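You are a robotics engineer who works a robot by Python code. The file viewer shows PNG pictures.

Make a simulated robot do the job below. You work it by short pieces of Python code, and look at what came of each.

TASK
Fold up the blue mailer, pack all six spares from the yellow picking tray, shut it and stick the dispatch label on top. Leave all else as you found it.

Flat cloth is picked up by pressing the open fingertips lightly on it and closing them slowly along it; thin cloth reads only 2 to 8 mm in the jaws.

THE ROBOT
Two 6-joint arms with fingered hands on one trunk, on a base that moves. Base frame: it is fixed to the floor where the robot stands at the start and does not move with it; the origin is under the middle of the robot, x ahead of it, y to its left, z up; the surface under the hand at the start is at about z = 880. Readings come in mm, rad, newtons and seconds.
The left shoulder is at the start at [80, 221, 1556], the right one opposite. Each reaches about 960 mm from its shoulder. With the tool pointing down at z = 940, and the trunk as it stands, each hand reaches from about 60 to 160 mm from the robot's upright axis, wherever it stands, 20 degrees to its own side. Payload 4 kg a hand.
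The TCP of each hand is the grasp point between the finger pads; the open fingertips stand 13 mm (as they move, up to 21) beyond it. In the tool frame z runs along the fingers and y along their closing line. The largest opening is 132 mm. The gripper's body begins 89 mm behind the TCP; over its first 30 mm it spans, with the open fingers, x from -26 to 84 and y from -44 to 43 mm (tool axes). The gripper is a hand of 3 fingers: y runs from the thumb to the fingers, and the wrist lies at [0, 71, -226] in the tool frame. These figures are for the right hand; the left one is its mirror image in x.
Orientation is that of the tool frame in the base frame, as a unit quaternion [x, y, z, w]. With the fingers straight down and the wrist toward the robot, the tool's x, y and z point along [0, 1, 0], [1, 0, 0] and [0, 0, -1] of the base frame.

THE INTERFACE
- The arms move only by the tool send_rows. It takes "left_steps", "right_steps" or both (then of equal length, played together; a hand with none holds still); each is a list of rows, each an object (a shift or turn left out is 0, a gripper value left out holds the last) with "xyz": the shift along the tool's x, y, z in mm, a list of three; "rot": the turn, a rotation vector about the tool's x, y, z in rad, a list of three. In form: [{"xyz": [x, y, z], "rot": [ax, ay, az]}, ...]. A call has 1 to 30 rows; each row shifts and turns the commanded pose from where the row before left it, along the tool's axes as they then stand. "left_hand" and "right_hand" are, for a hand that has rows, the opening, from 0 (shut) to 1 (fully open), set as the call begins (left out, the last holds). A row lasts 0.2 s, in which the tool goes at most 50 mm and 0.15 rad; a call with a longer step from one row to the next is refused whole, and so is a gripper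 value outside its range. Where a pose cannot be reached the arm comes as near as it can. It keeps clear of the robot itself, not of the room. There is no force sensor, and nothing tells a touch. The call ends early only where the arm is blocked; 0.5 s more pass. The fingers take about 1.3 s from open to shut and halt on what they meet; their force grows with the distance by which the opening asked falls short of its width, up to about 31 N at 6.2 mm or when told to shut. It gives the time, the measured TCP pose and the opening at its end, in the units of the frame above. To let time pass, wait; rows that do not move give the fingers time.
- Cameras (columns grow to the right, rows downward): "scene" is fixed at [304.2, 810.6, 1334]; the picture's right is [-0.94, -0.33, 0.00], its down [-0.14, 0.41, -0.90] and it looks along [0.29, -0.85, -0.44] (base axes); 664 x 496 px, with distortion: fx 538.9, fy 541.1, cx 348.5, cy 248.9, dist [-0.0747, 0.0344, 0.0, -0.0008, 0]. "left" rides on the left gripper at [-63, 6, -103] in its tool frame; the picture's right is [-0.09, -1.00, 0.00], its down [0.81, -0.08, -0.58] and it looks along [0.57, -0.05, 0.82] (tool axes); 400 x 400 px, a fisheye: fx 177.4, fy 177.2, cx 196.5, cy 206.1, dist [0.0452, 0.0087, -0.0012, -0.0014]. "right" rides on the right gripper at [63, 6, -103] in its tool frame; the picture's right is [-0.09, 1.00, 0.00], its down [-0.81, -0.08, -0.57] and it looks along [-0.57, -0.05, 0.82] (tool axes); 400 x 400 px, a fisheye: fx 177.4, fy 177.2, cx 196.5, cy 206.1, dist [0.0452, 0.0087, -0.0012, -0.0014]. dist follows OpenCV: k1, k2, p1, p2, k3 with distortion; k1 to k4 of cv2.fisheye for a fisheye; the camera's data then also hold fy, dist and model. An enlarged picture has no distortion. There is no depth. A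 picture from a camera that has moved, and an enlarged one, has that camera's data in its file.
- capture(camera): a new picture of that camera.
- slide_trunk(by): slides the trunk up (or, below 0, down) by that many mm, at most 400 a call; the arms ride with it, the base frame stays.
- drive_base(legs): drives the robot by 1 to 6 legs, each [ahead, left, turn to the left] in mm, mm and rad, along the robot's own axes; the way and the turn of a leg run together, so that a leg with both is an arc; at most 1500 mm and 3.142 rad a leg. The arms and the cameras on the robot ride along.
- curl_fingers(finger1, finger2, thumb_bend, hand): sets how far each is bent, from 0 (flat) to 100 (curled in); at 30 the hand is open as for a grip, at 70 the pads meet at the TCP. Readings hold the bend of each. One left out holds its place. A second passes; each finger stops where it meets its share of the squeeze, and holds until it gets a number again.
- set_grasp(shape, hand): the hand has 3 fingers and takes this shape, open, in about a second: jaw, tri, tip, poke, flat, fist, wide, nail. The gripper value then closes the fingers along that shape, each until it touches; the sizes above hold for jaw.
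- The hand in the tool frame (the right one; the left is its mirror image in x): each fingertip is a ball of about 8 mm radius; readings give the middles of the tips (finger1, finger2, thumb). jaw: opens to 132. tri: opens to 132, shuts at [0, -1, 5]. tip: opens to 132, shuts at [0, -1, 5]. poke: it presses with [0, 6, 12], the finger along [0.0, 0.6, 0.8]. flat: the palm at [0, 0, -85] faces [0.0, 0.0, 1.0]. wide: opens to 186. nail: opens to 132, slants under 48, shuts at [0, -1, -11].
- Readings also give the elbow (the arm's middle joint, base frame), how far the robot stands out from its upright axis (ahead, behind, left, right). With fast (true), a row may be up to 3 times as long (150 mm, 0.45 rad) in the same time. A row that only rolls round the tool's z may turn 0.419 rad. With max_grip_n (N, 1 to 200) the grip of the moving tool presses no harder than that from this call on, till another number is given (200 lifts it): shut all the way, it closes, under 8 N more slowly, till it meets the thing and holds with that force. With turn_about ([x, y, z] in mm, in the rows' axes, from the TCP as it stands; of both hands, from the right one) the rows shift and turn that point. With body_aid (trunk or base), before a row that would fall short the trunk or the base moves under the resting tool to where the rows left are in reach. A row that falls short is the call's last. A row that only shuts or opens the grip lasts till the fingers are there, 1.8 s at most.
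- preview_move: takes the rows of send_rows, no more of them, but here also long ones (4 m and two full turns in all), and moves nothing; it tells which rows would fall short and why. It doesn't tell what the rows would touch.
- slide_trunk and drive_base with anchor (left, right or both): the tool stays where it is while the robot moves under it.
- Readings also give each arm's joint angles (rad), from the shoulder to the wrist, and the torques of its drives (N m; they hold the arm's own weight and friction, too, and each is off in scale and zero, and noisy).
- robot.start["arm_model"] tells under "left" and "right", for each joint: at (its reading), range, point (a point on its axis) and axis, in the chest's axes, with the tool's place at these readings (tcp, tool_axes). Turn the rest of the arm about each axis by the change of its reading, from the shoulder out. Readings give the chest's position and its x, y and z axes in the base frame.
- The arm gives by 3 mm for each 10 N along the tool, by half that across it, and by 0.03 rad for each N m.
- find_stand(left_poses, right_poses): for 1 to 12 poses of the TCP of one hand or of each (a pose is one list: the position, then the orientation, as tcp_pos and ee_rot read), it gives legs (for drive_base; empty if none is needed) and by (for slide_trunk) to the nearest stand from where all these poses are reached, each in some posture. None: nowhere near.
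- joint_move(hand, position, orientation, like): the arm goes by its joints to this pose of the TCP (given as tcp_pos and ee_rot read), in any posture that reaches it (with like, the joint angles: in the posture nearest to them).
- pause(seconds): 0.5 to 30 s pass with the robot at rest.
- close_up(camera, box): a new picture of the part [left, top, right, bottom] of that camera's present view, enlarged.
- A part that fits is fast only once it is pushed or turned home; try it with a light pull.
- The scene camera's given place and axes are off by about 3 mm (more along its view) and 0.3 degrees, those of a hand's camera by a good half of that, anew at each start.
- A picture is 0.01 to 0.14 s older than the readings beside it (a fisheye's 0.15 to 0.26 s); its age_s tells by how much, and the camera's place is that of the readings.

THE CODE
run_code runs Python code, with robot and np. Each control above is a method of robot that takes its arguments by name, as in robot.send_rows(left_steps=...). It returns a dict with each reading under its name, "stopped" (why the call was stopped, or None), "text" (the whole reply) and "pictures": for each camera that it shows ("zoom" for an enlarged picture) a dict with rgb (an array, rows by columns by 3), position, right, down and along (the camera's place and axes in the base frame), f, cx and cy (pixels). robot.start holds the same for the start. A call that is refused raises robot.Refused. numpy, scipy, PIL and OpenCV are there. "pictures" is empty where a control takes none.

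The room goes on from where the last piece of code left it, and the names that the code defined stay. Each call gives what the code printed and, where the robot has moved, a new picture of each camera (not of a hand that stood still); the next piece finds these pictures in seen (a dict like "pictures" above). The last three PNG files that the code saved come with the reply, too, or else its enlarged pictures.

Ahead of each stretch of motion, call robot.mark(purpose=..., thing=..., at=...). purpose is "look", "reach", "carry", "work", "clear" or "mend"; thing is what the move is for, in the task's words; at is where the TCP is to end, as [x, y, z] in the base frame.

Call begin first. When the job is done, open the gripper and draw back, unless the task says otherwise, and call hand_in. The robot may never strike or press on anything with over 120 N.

Request:
begin()

```text
The code runs in /workdir/runs/start0.
time: 0.0
left_tcp_pos: [638.7, 238.0, 984.7]
left_ee_rot: [0.708, 0.706, -0.001, -0.001]
left_grip_width: 131.9
left_shape: jaw
left_bend: [30.0, 30.0, 30.0]
left_fingertips: [[-12.2, 73.4, 4.9], [12.0, 73.5, 4.2], [0.4, -74.4, 3.7]]
left_joint angles: [0.028, 0.836, 0.0, 0.492, -0.019, -2.025, -0.03]
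left_joint torques: [-2.3, 23.91, -2.64, 7.15, 0.24, -0.54, 0.27]
left_elbow: [384.1, 229.7, 1330.9]
right_tcp_pos: [568.4, -398.3, 943.9]
right_ee_rot: [0.707, 0.707, -0.001, -0.002]
right_grip_width: 131.6
right_shape: jaw
right_bend: [30.0, 30.0, 30.0]
right_fingertips: [[11.7, 74.1, 5.2], [-12.4, 74.3, 4.6], [0.1, -74.9, 3.9]]
right_joint angles: [0.311, 0.648, 0.0, 0.712, -0.22, -2.021, -0.339]
right_joint torques: [0.09, 16.17, -1.54, 9.5, 0.14, -0.4, 0.07]
right_elbow: [325.0, -297.9, 1280.9]
trunk travel left (down, up): [-808.0, 32.0]
robot x, y, heading: [-0.6, -1.5, 0.003]
stands out: [766.0, 290.0, 294.0, 449.0]
chest position: [5.9, -1.6, 1555.1]
chest axes: [[1.0, 0.0, -0.0037], [0.0, 1.0, 0.0004], [0.0037, -0.0004, 1.0]]
at 0 s; pictures: scene, right, left
```

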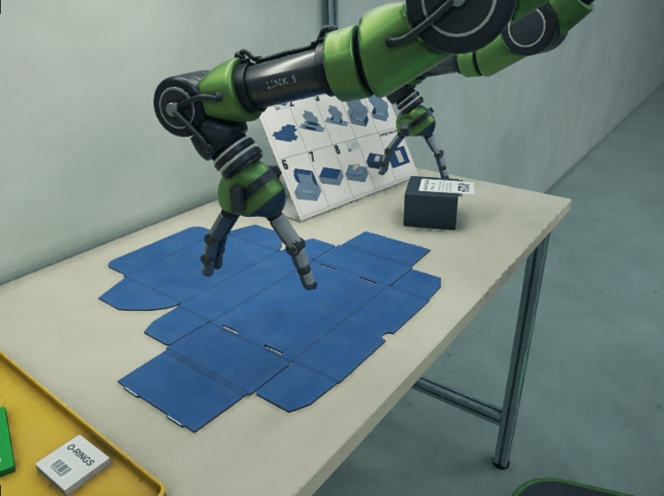

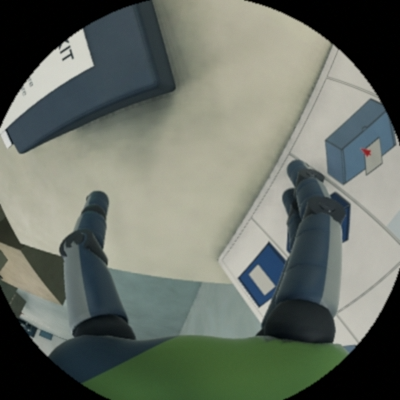

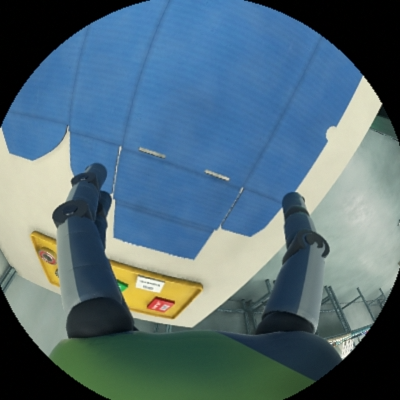

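```python
import pprint
print({k:(v if k not in ('pictures','text','arm_model') else '...') for k,v in robot.start.items()})
pprint.pprint(robot.start['arm_model'])
for k,v in robot.start['pictures'].items():
    print(k,{a:(b if a!='rgb' else b.shape) for a,b in v.items()})
r=robot.close_up(camera='scene',box=[255,85,425,225])
print(r['text'])
print({a:(b if a!='rgb' else b.shape) for a,b in r['pictures']['zoom'].items()})
```

```text
{'stopped': None, 'text': '...', 'time': 0.0, 'left_tcp_pos': [638.7, 238.0, 984.7], 'left_ee_rot': [0.708, 0.706, -0.001, -0.001], 'left_grip_width': 131.9, 'left_shape': 'jaw', 'left_bend': [30.0, 30.0, 30.0], 'left_fingertips': [[-12.2, 73.4, 4.9], [12.0, 73.5, 4.2], [0.4, -74.4, 3.7]], 'left_joint angles': [0.028, 0.836, 0.0, 0.492, -0.019, -2.025, -0.03], 'left_joint torques': [-2.3, 23.91, -2.64, 7.15, 0.24, -0.54, 0.27], 'left_elbow': [384.1, 229.7, 1330.9], 'right_tcp_pos': [568.4, -398.3, 943.9], 'right_ee_rot': [0.707, 0.707, -0.001, -0.002], 'right_grip_width': 131.6, 'right_shape': 'jaw', 'right_bend': [30.0, 30.0, 30.0], 'right_fingertips': [[11.7, 74.1, 5.2], [-12.4, 74.3, 4.6], [0.1, -74.9, 3.9]], 'right_joint angles': [0.311, 0.648, 0.0, 0.712, -0.22, -2.021, -0.339], 'right_joint torques': [0.09, 16.17, -1.54, 9.5, 0.14, -0.4, 0.07], 'right_elbow': [325.0, -297.9, 1280.9], 'trunk travel left (down, up)': [-808.0, 32.0], 'robot x, y, heading': [-0.6, -1.5, 0.003], 'stands out': [766.0, 290.0, 294.0, 449.0], 'chest position': [5.9, -1.6, 1555.1], 'chest axes': [[1.0, 0.0, -0.0037], [0.0, 1.0, 0.0004], [0.0037, -0.0004, 1.0]], 'pictures': '...', 'arm_model': '...'}
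{'left': {'at': [0.02705, 0.83584, 0.0, 0.49201, -0.01937, -2.02476, -0.02932],
          'axis': [[-0.0037, 0.0004, 1.0],
                   [0.0271, -0.9996, 0.0005],
                   [0.0, 0.0, 0.0],
                   [0.0271, -0.9996, 0.0005],
                   [-0.9712, -0.0262, 0.2369],
                   [0.0225, -0.9996, -0.0182],
                   [0.6391, 0.0004, 0.7691]],
          'point': [[73.9, 221.6, 103.9],
                    [74.3, 221.5, 0.3],
                    [158.0, 223.7, -74.8],
                    [378.7, 229.6, -221.9],
                    [476.0, 232.2, -284.7],
                    [701.8, 238.3, -339.8],
                    [657.1, 238.3, -393.6]],
          'range': [[-1.8675, 1.8675],
                    [-1.15192, 2.16421],
                    [0.0, 0.0],
                    [0.03491, 2.56563],
                    [-2.86234, 2.86234],
                    [-2.00713, 2.00713],
                    [-3.00197, 3.00197]],
          'slides': [False, False, False, False, False, False, False],
          'tcp': [632.2, 238.2, -565.7],
          'tool_axes': [[0.0, 1.0, -0.0005],
                        [1.0, 0.0, 0.0047],
                        [0.0047, -0.0005, -1.0]]},
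 'right': {'at': [0.31032, 0.64839, 0.0, 0.7114, -0.21921, -2.02196, -0.33807],
           'axis': [[0.0037, -0.0004, -1.0],
                    [-0.3053, -0.9523, -0.0007],
                    [0.0, 0.0, 0.0],
                    [-0.3053, -0.9523, -0.0007],
                    [0.9319, -0.2986, -0.2059],
                    [-0.2554, -0.9433, 0.2121],
                    [-0.6381, -0.0003, -0.77]],
           'point': [[73.9, -220.1, 104.1],
                     [74.3, -220.1, 0.5],
                     [139.3, -240.9, -88.9],
                     [319.8, -298.6, -274.6],
                     [414.3, -328.9, -334.2],
                     [631.0, -398.3, -382.1],
                     [586.4, -398.4, -436.0]],
           'range': [[-1.8675, 1.8675],
                     [-1.15192, 2.16421],
                     [0.0, 0.0],
                     [0.03491, 2.56563],
                     [-2.86234, 2.86234],
                     [-2.00713, 2.00713],
                     [-3.00197, 3.00197]],
           'slides': [False, False, False, False, False, False, False],
           'tcp': [561.7, -398.4, -608.2],
           'tool_axes': [[0.0001, 1.0, -0.0005],
                         [1.0, -0.0001, 0.0061],
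                         [0.0061, -0.0005, -1.0]]}}
scene {'position': array([ 304.2,  810.6, 1334. ]), 'right': array([-0.9448, -0.3277,  0.    ]), 'down': array([-0.1427,  0.4114, -0.9002]), 'along': array([ 0.295 , -0.8505, -0.4354]), 'f': 538.9, 'cx': 348.5, 'cy': 248.9, 'fy': 541.1, 'dist': array([-0.0747,  0.0344,  0.    , -0.0008,  0.    ]), 'model': 'radial', 'age_s': 0.047, 'rgb': (496, 664, 3)}
right {'position': array([ 574.8, -336. , 1045. ]), 'right': array([ 9.957e-01, -9.300e-02, -7.000e-04]), 'down': array([-0.0756, -0.8144,  0.5754]), 'along': array([-0.0541, -0.5728, -0.8179]), 'f': 177.4, 'cx': 196.5, 'cy': 206.1, 'fy': 177.2, 'dist': array([ 0.0452,  0.0087, -0.0012, -0.0014]), 'model': 'fisheye', 'age_s': 0.228, 'rgb': (400, 400, 3)}
left {'position': array([ 645.8,  173.6, 1087.3]), 'right': array([-0.9957, -0.0926,  0.0017]), 'down': array([-0.0747,  0.8135,  0.5766]), 'along': array([-0.0548,  0.5741, -0.817 ]), 'f': 177.4, 'cx': 196.5, 'cy': 206.1, 'fy': 177.2, 'dist': array([ 0.0452,  0.0087, -0.0012, -0.0014]), 'model': 'fisheye', 'age_s': 0.226, 'rgb': (400, 400, 3)}
3.54 times; it has an f, cx and cy of its own
{'position': array([ 304.2,  810.6, 1334. ]), 'right': array([-0.9448, -0.3277,  0.    ]), 'down': array([-0.1427,  0.4114, -0.9002]), 'along': array([ 0.295 , -0.8505, -0.4354]), 'f': 1905.6, 'cx': 362.1, 'cy': 582.1, 'age_s': 0.047, 'rgb': (498, 664, 3)}
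at 0 s; pictures: 002_zoom.png
```

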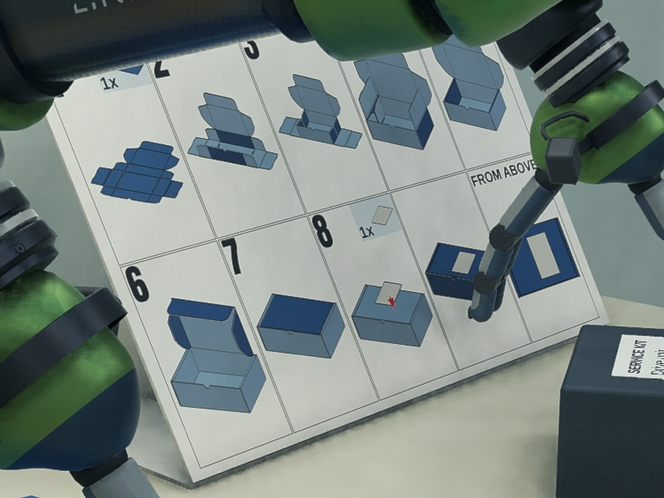

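```python
from PIL import Image
def zoom(cam,box,name=None):
    r=robot.close_up(camera=cam,box=box)
    z=r['pictures']['zoom']
    if name: Image.fromarray(z['rgb']).save(name)
    return z
z1=zoom('scene',[265,90,345,150],'a1.png')
z2=zoom('scene',[320,85,400,145],'a2.png')
z3=zoom('scene',[280,140,370,210],'a3.png')
```

```text
at 0 s; pictures: a1.png, a2.png, a3.png
```

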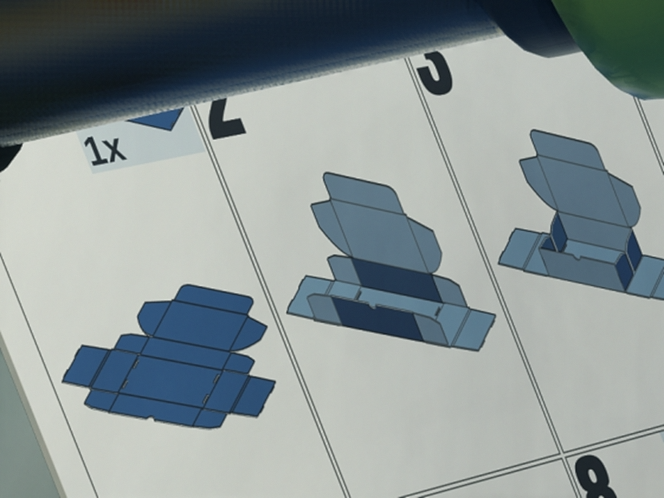

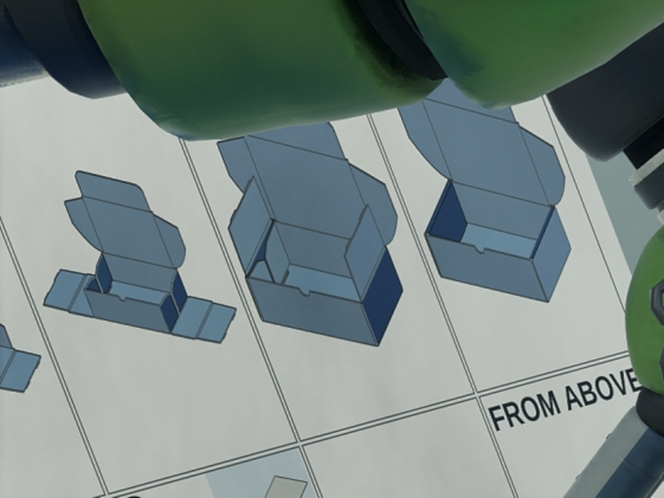

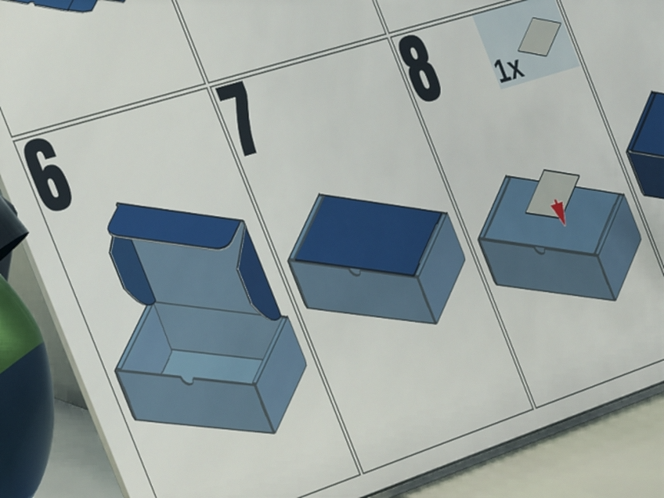

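```python
z4=zoom('scene',[90,200,450,450],'a1.png')
z5=zoom('scene',[385,155,495,240],'a2.png')
z6=zoom('scene',[0,340,200,496],'a3.png')
```

```text
at 0 s; pictures: a1.png, a2.png, a3.png
```

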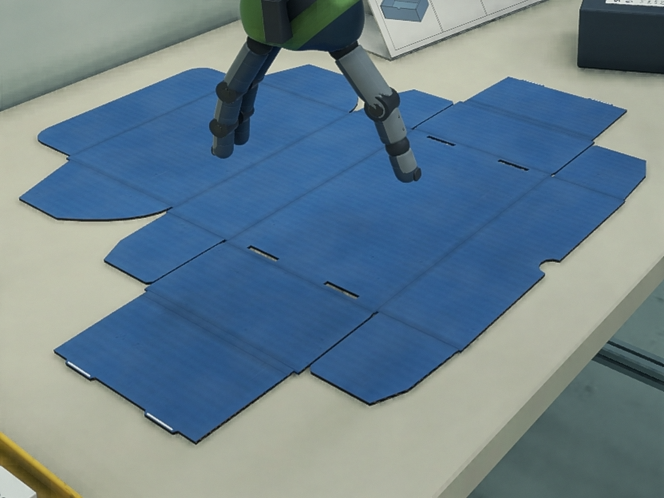

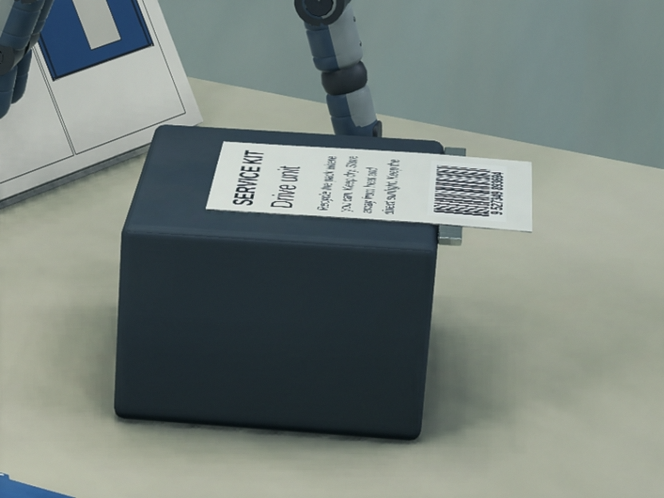

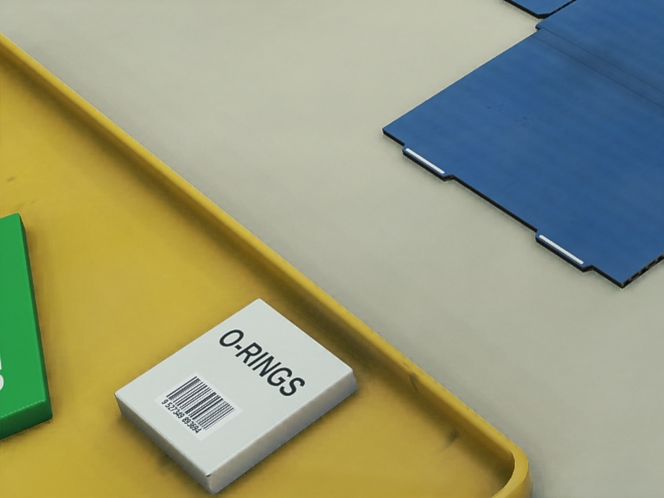

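```python
z7=zoom('left',[20,210,220,340],'a1.png')
z8=zoom('right',[210,60,400,340],'a2.png')
z9=zoom('scene',[350,125,430,185],'a3.png')
for z in (z7,z8): print({a:(b if a!='rgb' else b.shape) for a,b in z.items()})
```

```text
{'position': array([ 645.8,  173.6, 1087.3]), 'right': array([-0.9957, -0.0926,  0.0017]), 'down': array([-0.0747,  0.8135,  0.5766]), 'along': array([-0.0548,  0.5741, -0.817 ]), 'f': 173.6, 'cx': 372.1, 'cy': 27.5, 'age_s': 0.226, 'rgb': (400, 400, 3)}
{'position': array([ 574.8, -336. , 1045. ]), 'right': array([ 9.957e-01, -9.300e-02, -7.000e-04]), 'down': array([-0.0756, -0.8144,  0.5754]), 'along': array([-0.0541, -0.5728, -0.8179]), 'f': 93.2, 'cx': 199.8, 'cy': 199.8, 'age_s': 0.228, 'rgb': (400, 400, 3)}
at 0 s; pictures: a1.png, a2.png, a3.png
```

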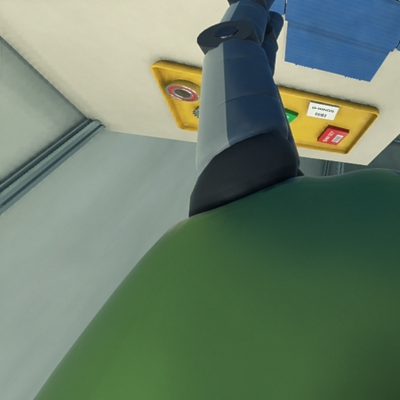

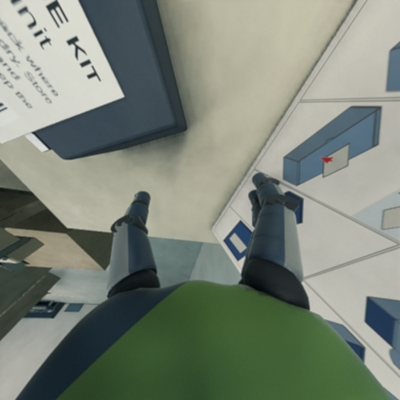

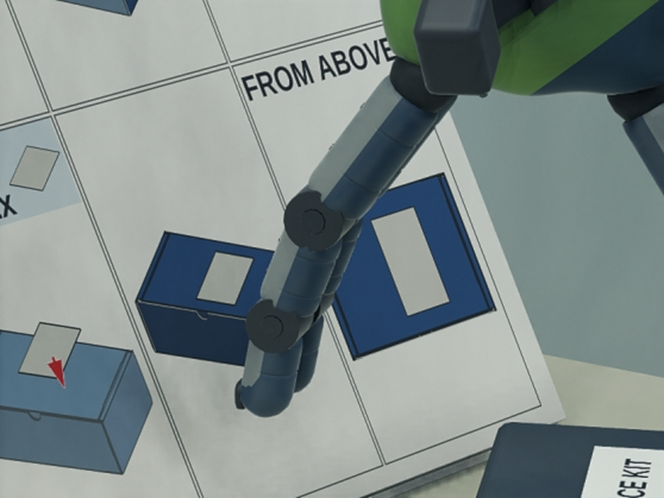

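```python
import cv2
from scipy.spatial.transform import Rotation as Rot
from PIL import ImageDraw
np.set_printoptions(precision=1,suppress=True,linewidth=150)
def proj(c,P):
    P=np.atleast_2d(np.asarray(P,float))-c['position']
    x=P@c['right'];y=P@c['down'];z=P@c['along']
    m=c.get('model')
    fy=c.get('fy',c['f'])
    if m=='fisheye':
        r=np.hypot(x,y);th=np.arctan2(r,z);k=c['dist']
        td=th*(1+k[0]*th**2+k[1]*th**4+k[2]*th**6+k[3]*th**8)
        s=td/np.maximum(r,1e-9)
        u=x*s;v=y*s
        bad=th>1.4
        u=np.where(bad,1e3,u)
    else:
        u=x/z;v=y/z
        if m=='radial':
            k1,k2,p1,p2,k3=c['dist'];r2=u*u+v*v
            g=1+k1*r2+k2*r2*r2+k3*r2**3
            u,v=u*g+2*p1*u*v+p2*(r2+2*u*u),v*g+p1*(r2+2*v*v)+2*p2*u*v
        u=np.where(z<=0,1e3,u)
    return np.stack([c['f']*u+c['cx'],fy*v+c['cy']],-1)
def ray(c,uv):
    uv=np.atleast_2d(np.asarray(uv,float))
    m=c.get('model');fy=c.get('fy',c['f'])
    K=np.array([[c['f'],0,c['cx']],[0,fy,c['cy']],[0,0,1]])
    if m=='fisheye':
        a=(uv[:,0]-c['cx'])/c['f'];b=(uv[:,1]-c['cy'])/fy
        td=np.hypot(a,b);th=td.copy();k=c['dist']
        for i in range(30): th=td/(1+k[0]*th**2+k[1]*th**4+k[2]*th**6+k[3]*th**8)
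        s=np.sin(th)/np.maximum(td,1e-9)
        d=np.stack([a*s,b*s,np.cos(th)],-1)
    else:
        if m=='radial': n=cv2.undistortPoints(uv.reshape(-1,1,2),K,np.array(c['dist'])).reshape(-1,2)
        else: n=np.stack([(uv[:,0]-c['cx'])/c['f'],(uv[:,1]-c['cy'])/fy],-1)
        d=np.c_[n,np.ones(len(n))]
    D=d[:,:1]*c['right']+d[:,1:2]*c['down']+d[:,2:]*c['along']
    return D/np.linalg.norm(D,axis=1,keepdims=True)
def onz(c,uv,z):
    D=ray(c,uv);t=(z-c['position'][2])/D[:,2]
    return c['position']+D*t[:,None]
def onplane(c,uv,p0,n):
    D=ray(c,uv);n=np.array(n,float);t=((np.array(p0)-c['position'])@n)/(D@n)
    return c['position']+D*t[:,None]
def tri(*pairs):
    A=np.zeros((3,3));b=np.zeros(3)
    L=[]
    for c,uv in pairs:
        d=ray(c,uv)[0];M=np.eye(3)-np.outer(d,d);A+=M;b+=M@c['position'];L.append((M,c['position']))
    p=np.linalg.solve(A,b)
    return p,[round(float(np.linalg.norm(M@(p-o))),1) for M,o in L]
def ortho(c,z,x0,x1,y0,y1,s=1.0,grid=50,name=None):
    # picture: up = +x, left = +y
    xs=np.arange(x1,x0,-1/s);ys=np.arange(y1,y0,-1/s)
    X,Y=np.meshgrid(xs,ys,indexing='ij')
    uv=proj(c,np.stack([X.ravel(),Y.ravel(),np.full(X.size,z)],-1)).reshape(*X.shape,2).astype(np.float32)
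    im=cv2.remap(c['rgb'],uv[...,0],uv[...,1],cv2.INTER_CUBIC)
    I=Image.fromarray(im);d=ImageDraw.Draw(I,'RGBA')
    if grid:
        for x in range(int(np.ceil(x0/grid))*grid,int(x1)+1,grid):
            d.line([(0,(x1-x)*s),(I.width,(x1-x)*s)],fill=(255,0,0,70));d.text((2,(x1-x)*s),str(x),fill=(255,0,0,255))
        for y in range(int(np.ceil(y0/grid))*grid,int(y1)+1,grid):
            d.line([((y1-y)*s,0),((y1-y)*s,I.height)],fill=(255,0,0,70));d.text(((y1-y)*s+2,2),str(y),fill=(255,0,0,255))
    if name:I.save(name)
    return I
S0=robot.start['pictures']
ortho(S0['scene'],882,350,1100,-600,700,0.9,name='a1.png')
ortho(S0['left'],882,350,1100,-300,900,0.9,name='a2.png')
```

```text
at 0 s; pictures: a1.png, a2.png
```

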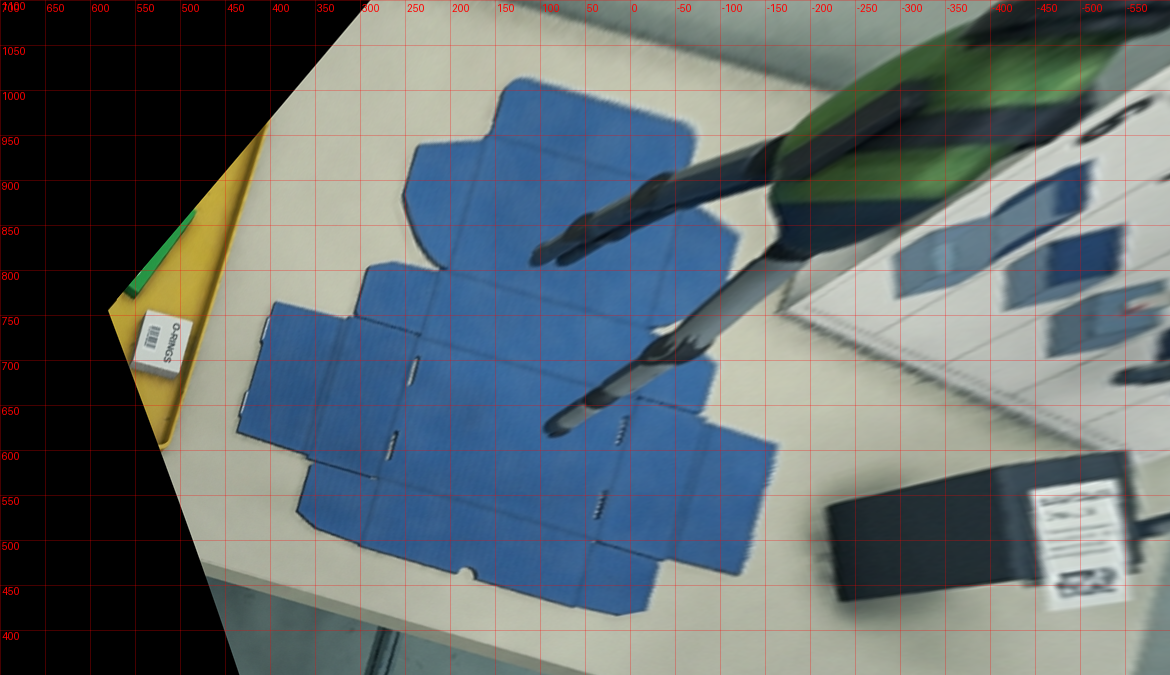

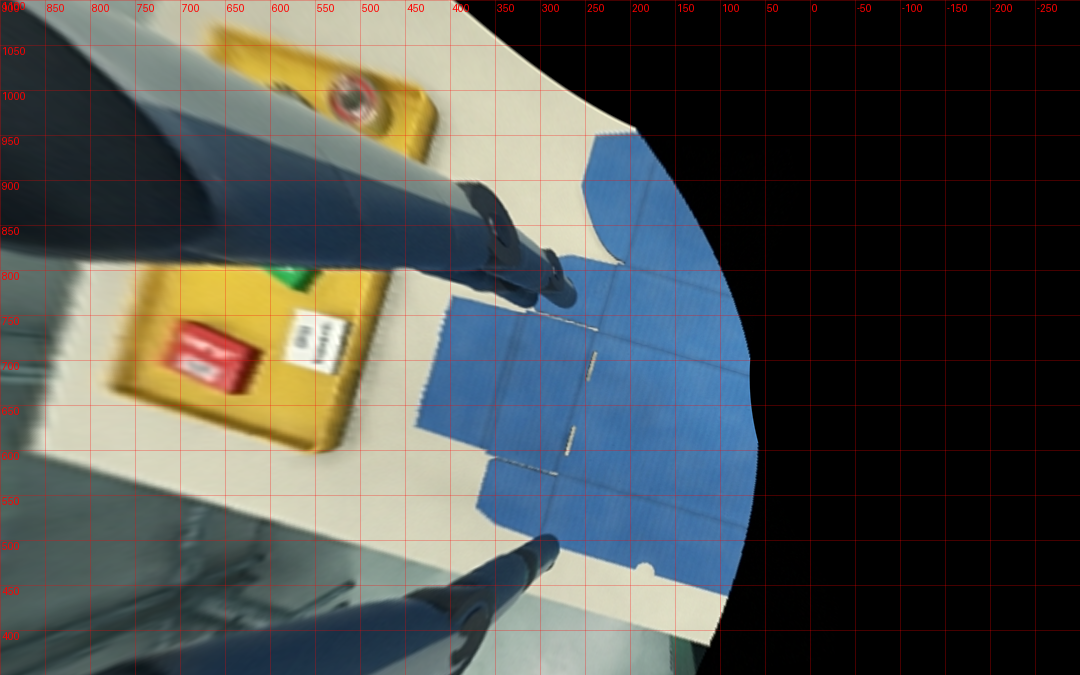

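```python
def mosaic(cam,boxes):
    return [robot.close_up(camera=cam,box=b)['pictures']['zoom'] for b in boxes]
boxes=[[x,y,x+132,y+99] for x in (90,205,320) for y in (205,285,350)]
ZS=mosaic('scene',boxes)
def orthoF(cs,z,O,ang,u0,u1,v0,v1,s=1.0,grid=50,name=None):
    if isinstance(cs,dict): cs=[cs]
    U=np.array([np.cos(ang),np.sin(ang),0]);V=np.array([-np.sin(ang),np.cos(ang),0])
    us=np.arange(u1,u0,-1/s);vs=np.arange(v1,v0,-1/s)
    A,B=np.meshgrid(us,vs,indexing='ij')
    P=np.array([O[0],O[1],z])+A.reshape(-1,1)*U+B.reshape(-1,1)*V
    im=np.zeros((*A.shape,3),np.uint8)
    for c in cs:
        uv=proj(c,P).reshape(*A.shape,2).astype(np.float32)
        h,w=c['rgb'].shape[:2]
        ok=(uv[...,0]>2)&(uv[...,0]<w-3)&(uv[...,1]>2)&(uv[...,1]<h-3)
        t=cv2.remap(c['rgb'],uv[...,0],uv[...,1],cv2.INTER_CUBIC)
        im[ok]=t[ok]
    I=Image.fromarray(im);d=ImageDraw.Draw(I,'RGBA')
    if grid:
        for x in range(int(np.ceil(u0/grid))*grid,int(u1)+1,grid):
            d.line([(0,(u1-x)*s),(I.width,(u1-x)*s)],fill=(255,0,0,60));d.text((2,(u1-x)*s),str(x),fill=(255,0,0,255))
        for y in range(int(np.ceil(v0/grid))*grid,int(v1)+1,grid):
            d.line([((v1-y)*s,0),((v1-y)*s,I.height)],fill=(255,0,0,60));d.text(((v1-y)*s+2,2),str(y),fill=(255,0,0,255))
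    if name:I.save(name)
    return I
O=np.array([136,0.]);O=np.array([613.,136.]);ang=np.radians(-16)
orthoF([S0['scene']]+ZS,883,O,ang,-200,420,-330,330,2,name='a1.png')
orthoF([S0['left']],883,O,ang,-200,420,-330,330,2,name='a2.png')
```

```text
at 0 s; pictures: a1.png, a2.png
```

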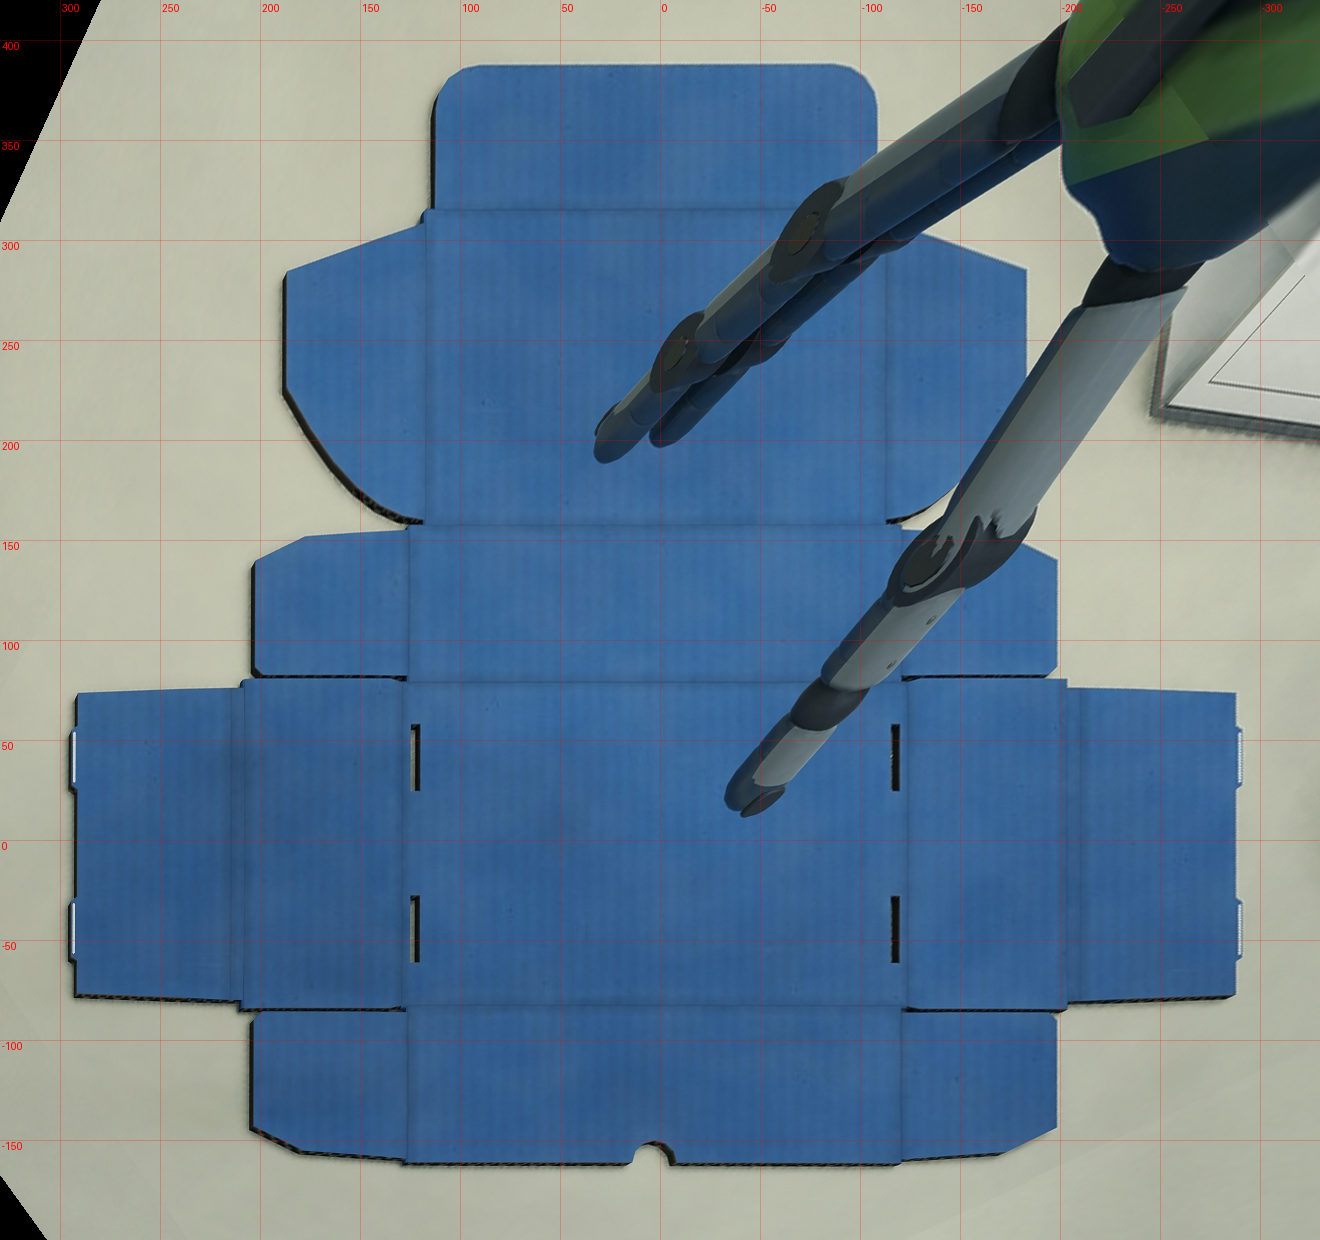

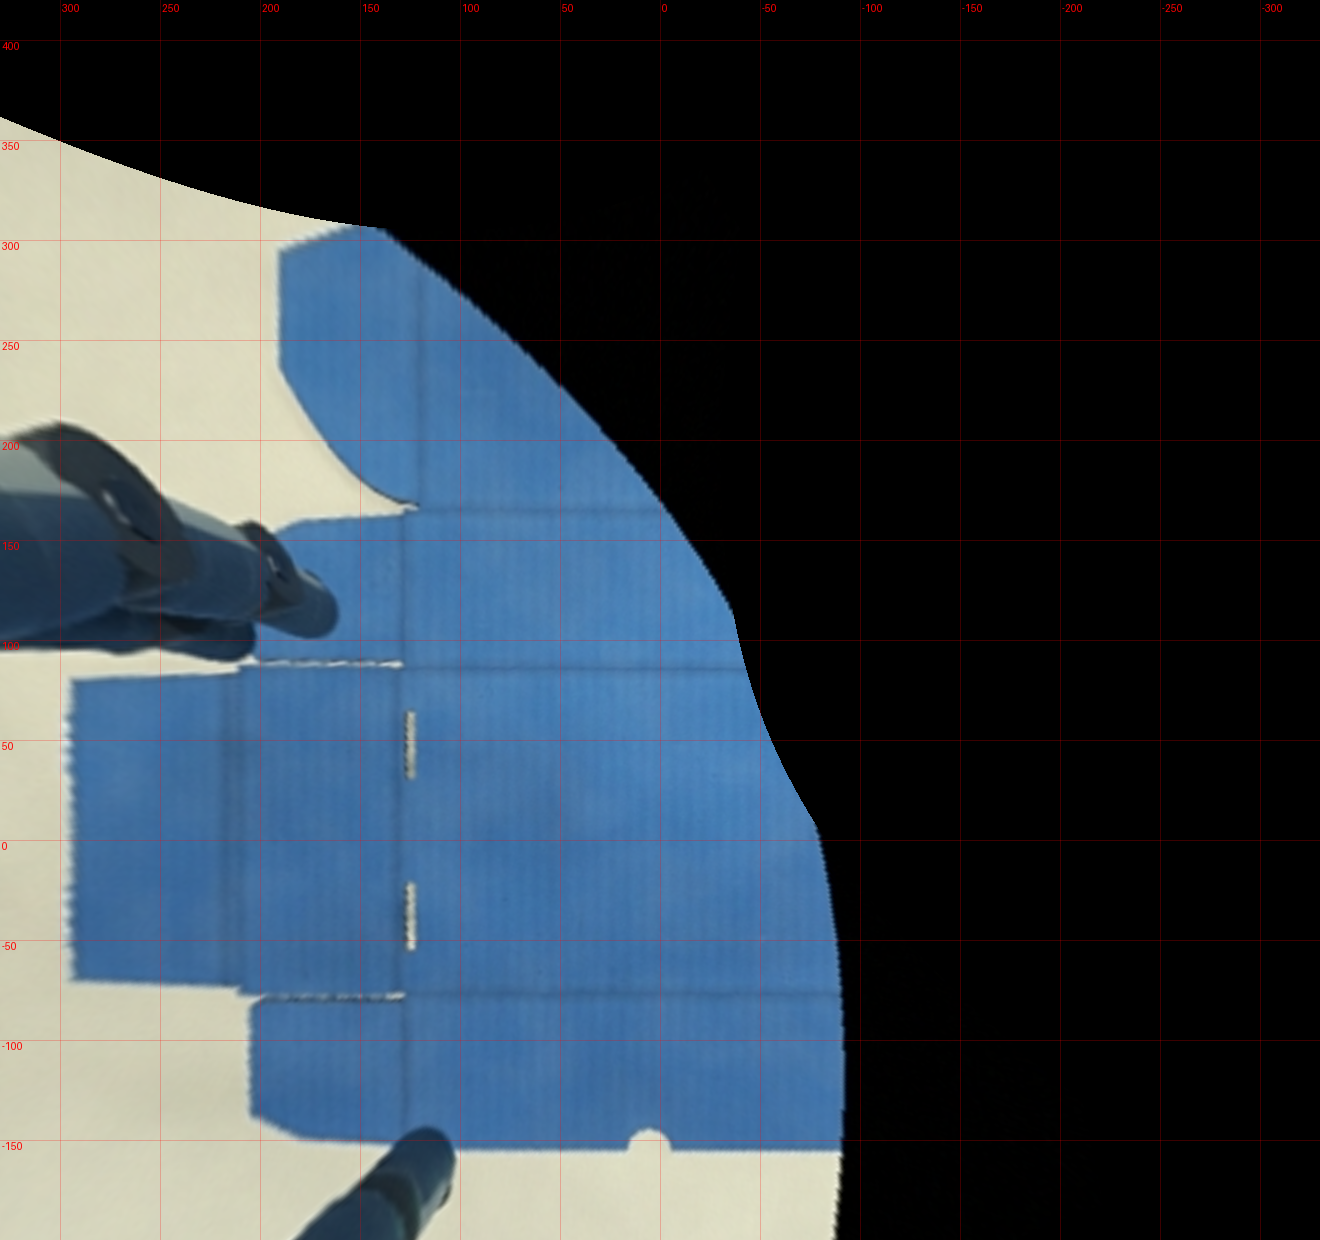

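```python
z1=zoom('scene',[185,195,335,305],'a1.png')
z2=zoom('scene',[280,245,340,295],'a2.png')
z3=zoom('scene',[250,330,400,425],'a3.png')
```

```text
at 0 s; pictures: a1.png, a2.png, a3.png
```

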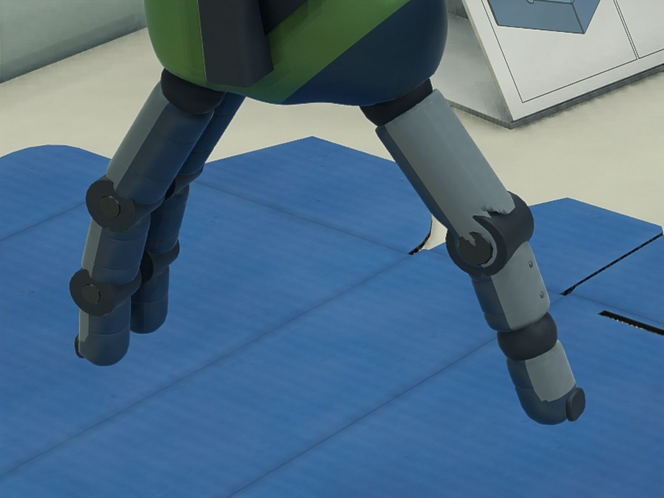

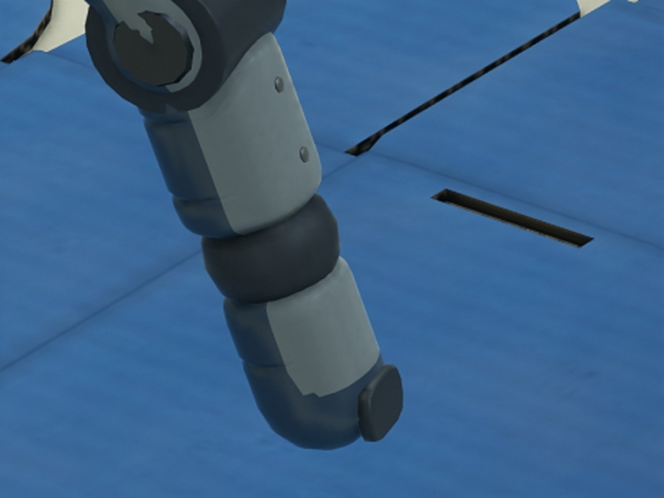

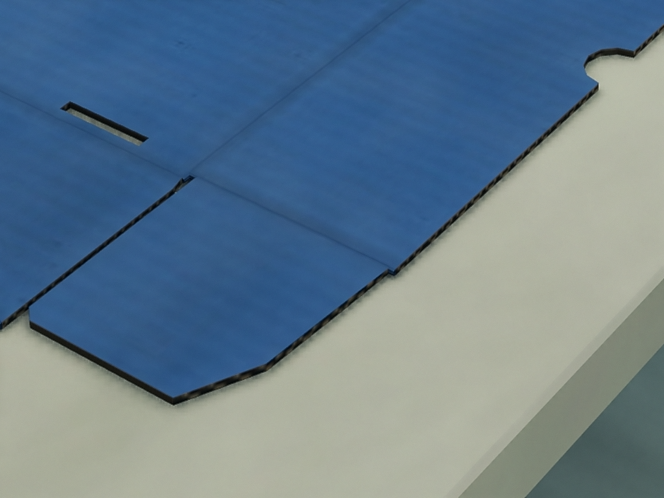

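```python
z1=zoom('right',[55,175,135,275],'a1.png')
z2=zoom('right',[270,145,360,255],'a2.png')
z3=zoom('left',[115,255,215,325],'a3.png')
```

```text
at 0 s; pictures: a1.png, a2.png, a3.png
```

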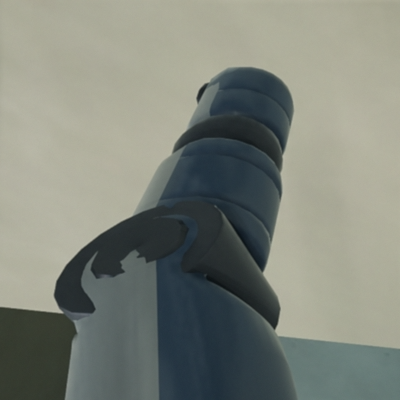

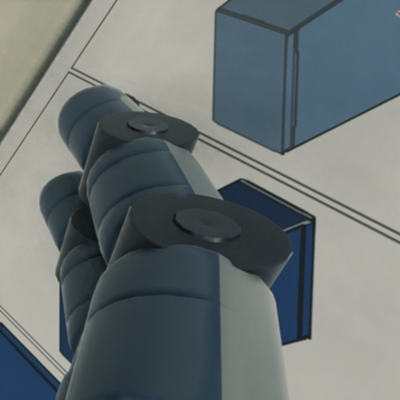

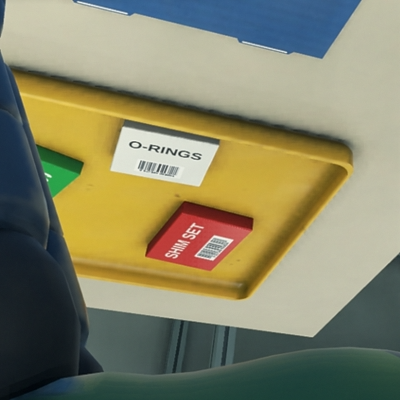

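```python
AM=robot.start['arm_model']
IDX=[0,1,3,4,5,6]
def fk(side,q,full=False):
    m=AM[side];R=np.eye(3);t=np.zeros(3);pts=[];axs=[]
    for k,i in enumerate(IDX):
        a=np.array(m['axis'][i]);a=a/np.linalg.norm(a);p=np.array(m['point'][i])
        pts.append(R@p+t);axs.append(R@a)
        Ri=Rot.from_rotvec(a*(q[k]-m['at'][i])).as_matrix()
        t=R@(p-Ri@p)+t;R=R@Ri
    T=Rot.from_matrix(np.array(m['tool_axes']).T).as_matrix()
    if full: return R@np.array(m['tcp'])+t,R@T,np.array(pts),np.array(axs)
    return R@np.array(m['tcp'])+t,R@T
def lims(side): return np.array([AM[side]['range'][i] for i in IDX])
def ik(side,p,R,q0,it=60):
    q=np.array(q0,float)
    for n in range(it):
        pp,RR,pts,axs=fk(side,q,True)
        e=np.r_[(p-pp)/300,Rot.from_matrix(R@RR.T).as_rotvec()]
        if np.linalg.norm(e)<1e-4: break
        J=np.vstack([np.cross(axs,pp-pts).T/300,axs.T])
        dq=J.T@np.linalg.solve(J@J.T+1e-4*np.eye(6),e)
        q+=dq*min(1,0.4/np.abs(dq).max())
    return q,np.linalg.norm(e)
st=robot.start
def q6(r,side): return np.array(r[side+'_joint angles'])[IDX]
for s in ('left','right'):
    p,R=fk(s,q6(st,s));C=np.array(st['chest axes']).T
    print(C@p+st['chest position'],st[s+'_tcp_pos'])
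# table edges and things in box frame
def toB(P,O=O,ang=ang):
    P=np.atleast_2d(P);d=P[:,:2]-O
    return np.c_[d@[np.cos(ang),np.sin(ang)],d@[-np.sin(ang),np.cos(ang)],P[:,2]]
sc=S0['scene']
print('table front edge',toB(onz(sc,[[300,492],[570,199]],880)))
print('table back edge',toB(onz(sc,[[0,287],[200,207]],880)))
print('disp bottom',toB(onz(z5,[[115,415],[420,438]],880)))
print('board bottom',toB(onz(sc,[[301,221]],880)))
print('tray',toB(onz(S0['left'],[[33,233],[202,287],[175,319]],895)))
print('leg foot',toB(onz(sc,[[502,468]],0)), 'base',toB(onz(sc,[[520,490],[560,480],[640,490]],300)))
```

```text
[636.  237.2 987.3] [638.7, 238.0, 984.7]
[ 565.3 -400.2  944.6] [568.4, -398.3, 943.9]
table front edge [[-226.   283.4  880. ]
 [-223.5 -741.1  880. ]]
table back edge [[ 462.8  265.   880. ]
 [ 466.8 -188.   880. ]]
disp bottom [[  26.7 -363.4  880. ]
 [ -73.1 -408.2  880. ]]
board bottom [[ 221.1 -258.2  880. ]]
tray [[ 262.6  358.   895. ]
 [-116.9  365.7  895. ]
 [-122.1  594.4  895. ]]
leg foot [[-189.  -688.1    0. ]] base [[-313.8 -368.4  300. ]
 [-383.2 -449.5  300. ]
 [-548.4 -525.1  300. ]]
at 0 s; pictures: none, as the robot has not moved
```

```python
from scipy.interpolate import PchipInterpolator, CubicSpline
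from scipy.spatial.transform import RotationSpline, Slerp
Z0=880.
class F: pass
B=F(); B.O=np.array([615.,138.,Z0]); B.ang=np.radians(-16)
def RB(): return Rot.from_euler('z',B.ang).as_matrix()
def b2w(p): return B.O+np.asarray(p,float)@RB().T
def w2b(p): return (np.asarray(p,float)-B.O)@RB()
R0=np.array([[0,1,0],[1,0,0],[0,0,-1.]]).T
def ori(yaw=0,tilt=0,roll=0):
    # yaw: direction of tool y (deg, from +u to +v); tilt: fingers swing toward that direction; roll: lean about the yaw direction
    return (Rot.from_euler('z',yaw,degrees=True)*Rot.from_euler('x',roll,degrees=True)*Rot.from_euler('y',-tilt,degrees=True)).as_matrix()@R0
last=dict(robot.start)
cmd={}
def meas(side,r=None):
    r=r or last
    return np.array(r[side+'_tcp_pos']),Rot.from_quat(r[side+'_ee_rot']).as_matrix()
def measB(side,r=None):
    p,R=meas(side,r);return w2b(p),RB().T@R
for s in ('left','right'): cmd[s]=meas(s)
def chest(r=None):
    r=r or last
    return np.array(r['chest position']),np.array(r['chest axes']).T
def check(side,poses,ch=None,q0=None,verbose=True):
    # poses in world frame
    cp,C=ch or chest()
    q=q6(last,side) if q0 is None else np.array(q0)
    L=lims(side);out=[];worst=9;bad=0
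    for p,R in poses:
        q,e=ik(side,C.T@(p-cp),C.T@R,q)
        out.append(q.copy());mg=np.minimum(q-L[:,0],L[:,1]-q)
        if mg.min()<worst: worst=mg.min();wj=mg.argmin();wi=len(out)-1
        bad=max(bad,e)
    out=np.array(out)
    if verbose: print(side,'margin %.2f (joint %d, row %d) err %.3f maxstep %.2f'%(worst,wj,wi,bad,np.abs(np.diff(out,axis=0)).max() if len(out)>1 else 0),'end',np.round(out[-1],2).tolist())
    return out
def W(p,R): return b2w(p),RB()@R
def stand(u,v,z=1555,yaw=0):
    R=Rot.from_euler('z',B.ang+np.radians(yaw)).as_matrix()
    p=b2w([u,v,0])+R@[6.5,0,0];p[2]=z
    return p,R
for zc in (1555,1450):
  ch=stand(-560,0,zc);print(zc)
  for nm,s,p,R in [('scoop front','left',[-160,70,12],ori(0,20)),('front up','left',[-70,70,60],ori(0,30)),('hold','right',[-10,-40,15],ori(90,5)),('hold2','right',[-10,-40,15],ori(-90,0)),
    ('ear','left',[120,200,12],ori(-90,20)),('behind','left',[100,100,60],ori(-100,40)),('side','left',[0,290,12],ori(-90,20)),('roll','left',[0,130,40],ori(90,0)),('roll2','left',[0,130,40],ori(-90,0)),
    ('tray far','left',[230,550,25],ori(90,0)),('tray far','left',[230,550,25],ori(130,0)),('tray near','left',[-50,520,25],ori(90,0)),('label','right',[-90,-470,80],ori(0,80))]:
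    print(nm,end=': ');check(s,[W(p,R)],ch)
```

```text
1555
scoop front: left margin 0.16 (joint 4, row 0) err 0.000 maxstep 0.00 end [-0.46, -0.1, 1.63, 0.16, -1.85, 0.48]
front up: left margin 0.20 (joint 4, row 0) err 0.000 maxstep 0.00 end [-0.4, 0.01, 1.63, 0.07, -1.81, 0.41]
hold: right margin 0.36 (joint 4, row 0) err 0.000 maxstep 0.00 end [-0.46, 0.44, 0.92, -0.54, -1.65, -1.08]
hold2: right margin 0.70 (joint 4, row 0) err 0.000 maxstep 0.00 end [-0.23, 0.3, 1.11, 0.71, -1.31, 1.65]
ear: left margin 0.52 (joint 2, row 0) err 0.053 maxstep 0.00 end [-0.02, 0.68, 0.56, -0.35, -1.27, -1.45]
behind: left margin 0.41 (joint 2, row 0) err 0.000 maxstep 0.00 end [-0.05, 0.77, 0.45, -0.0, -1.22, -1.69]
side: left margin 0.61 (joint 4, row 0) err 0.000 maxstep 0.00 end [0.16, 0.31, 1.13, -0.35, -1.39, -1.68]
roll: left margin 0.51 (joint 4, row 0) err 0.000 maxstep 0.00 end [-0.04, 0.28, 1.22, 0.7, -1.49, 1.56]
roll2: left margin 0.31 (joint 4, row 0) err 0.000 maxstep 0.00 end [-0.33, 0.36, 1.1, -0.66, -1.7, -1.25]
tray far: left margin 0.29 (joint 4, row 0) err 0.675 maxstep 0.00 end [0.51, 0.85, 0.49, 0.47, -1.72, 1.0]
tray far: left margin 0.46 (joint 2, row 0) err 0.549 maxstep 0.00 end [0.52, 0.83, 0.49, 0.57, -1.24, 1.63]
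tray near: left margin 0.29 (joint 4, row 0) err 0.000 maxstep 0.00 end [0.71, 0.64, 0.6, 0.51, -1.72, 0.81]
label: right margin 0.91 (joint 0, row 0) err 0.000 maxstep 0.00 end [0.95, -0.15, 1.5, 0.66, -1.01, -1.21]
1450
scoop front: left margin -0.14 (joint 4, row 0) err 0.000 maxstep 0.00 end [-0.46, -0.09, 1.93, 0.18, -2.15, 0.53]
front up: left margin -0.11 (joint 4, row 0) err 0.000 maxstep 0.00 end [-0.4, 0.05, 1.9, 0.08, -2.11, 0.44]
hold: right margin 0.07 (joint 4, row 0) err 0.000 maxstep 0.00 end [-0.46, 0.39, 1.31, -0.58, -1.94, -1.26]
hold2: right margin 0.45 (joint 4, row 0) err 0.000 maxstep 0.00 end [-0.23, 0.27, 1.47, 0.68, -1.56, 1.86]
ear: left margin 0.46 (joint 4, row 0) err 0.000 maxstep 0.00 end [-0.02, 0.65, 0.89, -0.35, -1.55, -1.54]
behind: left margin 0.36 (joint 4, row 0) err 0.000 maxstep 0.00 end [-0.05, 0.63, 1.02, -0.0, -1.65, -1.69]
side: left margin 0.32 (joint 4, row 0) err 0.000 maxstep 0.00 end [0.16, 0.28, 1.47, -0.35, -1.69, -1.79]
roll: left margin 0.28 (joint 4, row 0) err 0.000 maxstep 0.00 end [-0.04, 0.27, 1.54, 0.71, -1.73, 1.76]
roll2: left margin 0.06 (joint 4, row 0) err 0.000 maxstep 0.00 end [-0.33, 0.34, 1.43, -0.71, -1.94, -1.46]
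tray far: left margin 0.20 (joint 4, row 0) err 0.524 maxstep 0.00 end [0.51, 0.96, 0.49, 0.5, -1.81, 1.05]
tray far: left margin 0.46 (joint 2, row 0) err 0.383 maxstep 0.00 end [0.52, 0.94, 0.49, 0.6, -1.33, 1.67]
tray near: left margin -0.05 (joint 4, row 0) err 0.000 maxstep 0.00 end [0.71, 0.53, 1.11, 0.58, -2.06, 1.03]
label: right margin 0.71 (joint 2, row 0) err 0.000 maxstep 0.00 end [0.95, -0.2, 1.86, 0.58, -1.26, -1.02]
at 0 s; pictures: none, as the robot has not moved
```

```python
def ik(side,p,R,q0,it=100):
    q=np.array(q0,float)
    for n in range(it):
        pp,RR,pts,axs=fk(side,q,True)
        e=np.r_[(p-pp)/300,Rot.from_matrix(R@RR.T).as_rotvec()]
        ne=np.linalg.norm(e)
        if ne<1e-4: break
        J=np.vstack([np.cross(axs,pp-pts).T/300,axs.T])
        dq=J.T@np.linalg.solve(J@J.T+(1e-4+0.3*ne**2+0.02*ne)*np.eye(6),e)
        q+=dq*min(1,0.3/np.abs(dq).max())
        q[2]=max(q[2],0.24)
    return q,ne
T=[('scoop front','left',[-160,70,12],ori(0,20)),('scoop front35','left',[-160,70,12],ori(0,35)),('front up','left',[-70,70,60],ori(0,30)),('hold','right',[-10,-40,15],ori(90,5)),
    ('ear','left',[120,200,12],ori(-90,20)),('behind','left',[100,100,60],ori(-100,40)),('side','left',[0,290,12],ori(-90,20)),('roll','left',[0,130,40],ori(90,0)),('roll2','left',[0,130,40],ori(-90,0)),
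    ('lid','left',[120,130,200],ori(-90,60))]
for us,zc in ((-520,1555),(-490,1585)):
  ch=stand(us,0,zc);print(us,zc)
  for nm,s,p,R in T:
    print(nm,end=': ');check(s,[W(p,R)],ch)
```

```text
-520 1555
scoop front: left margin 0.17 (joint 4, row 0) err 0.000 maxstep 0.00 end [-0.52, -0.19, 1.72, 0.18, -1.83, 0.54]
scoop front35: left margin 0.46 (joint 4, row 0) err 0.000 maxstep 0.00 end [-0.63, -0.32, 1.79, 0.05, -1.55, 0.63]
front up: left margin 0.19 (joint 4, row 0) err 0.000 maxstep 0.00 end [-0.45, -0.08, 1.74, 0.08, -1.82, 0.46]
hold: right margin 0.28 (joint 4, row 0) err 0.000 maxstep 0.00 end [-0.5, 0.32, 1.11, -0.53, -1.73, -1.08]
ear: left margin 0.61 (joint 2, row 0) err 0.000 maxstep 0.00 end [-0.02, 0.6, 0.65, -0.36, -1.28, -1.44]
behind: left margin 0.60 (joint 4, row 0) err 0.000 maxstep 0.00 end [-0.06, 0.54, 0.86, -0.0, -1.4, -1.69]
side: left margin 0.58 (joint 4, row 0) err 0.000 maxstep 0.00 end [0.18, 0.19, 1.3, -0.35, -1.43, -1.71]
roll: left margin 0.48 (joint 4, row 0) err 0.000 maxstep 0.00 end [-0.05, 0.16, 1.38, 0.7, -1.52, 1.59]
roll2: left margin 0.25 (joint 4, row 0) err 0.000 maxstep 0.00 end [-0.35, 0.24, 1.27, -0.66, -1.76, -1.26]
lid: left margin 0.28 (joint 4, row 0) err 0.000 maxstep 0.00 end [0.12, 0.52, 1.18, 0.35, -1.73, -1.64]
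-490 1585
scoop front: left margin 0.28 (joint 4, row 0) err 0.000 maxstep 0.00 end [-0.57, -0.24, 1.67, 0.19, -1.73, 0.57]
scoop front35: left margin 0.56 (joint 4, row 0) err 0.000 maxstep 0.00 end [-0.71, -0.36, 1.73, 0.06, -1.44, 0.7]
front up: left margin 0.28 (joint 4, row 0) err 0.000 maxstep 0.00 end [-0.49, -0.15, 1.72, 0.08, -1.72, 0.49]
hold: right margin 0.32 (joint 4, row 0) err 0.000 maxstep 0.00 end [-0.53, 0.26, 1.1, -0.52, -1.68, -1.02]
ear: left margin 0.67 (joint 2, row 0) err 0.000 maxstep 0.00 end [-0.02, 0.52, 0.7, -0.37, -1.25, -1.43]
behind: left margin 0.64 (joint 4, row 0) err 0.000 maxstep 0.00 end [-0.06, 0.45, 0.91, -0.0, -1.37, -1.68]
side: left margin 0.65 (joint 4, row 0) err 0.000 maxstep 0.00 end [0.19, 0.12, 1.29, -0.35, -1.36, -1.7]
roll: left margin 0.54 (joint 4, row 0) err 0.000 maxstep 0.00 end [-0.05, 0.09, 1.38, 0.7, -1.47, 1.55]
roll2: left margin 0.29 (joint 4, row 0) err 0.000 maxstep 0.00 end [-0.38, 0.18, 1.27, -0.65, -1.72, -1.2]
lid: left margin 0.30 (joint 4, row 0) err 0.000 maxstep 0.00 end [0.13, 0.42, 1.24, 0.35, -1.7, -1.66]
at 0 s; pictures: none, as the robot has not moved
```

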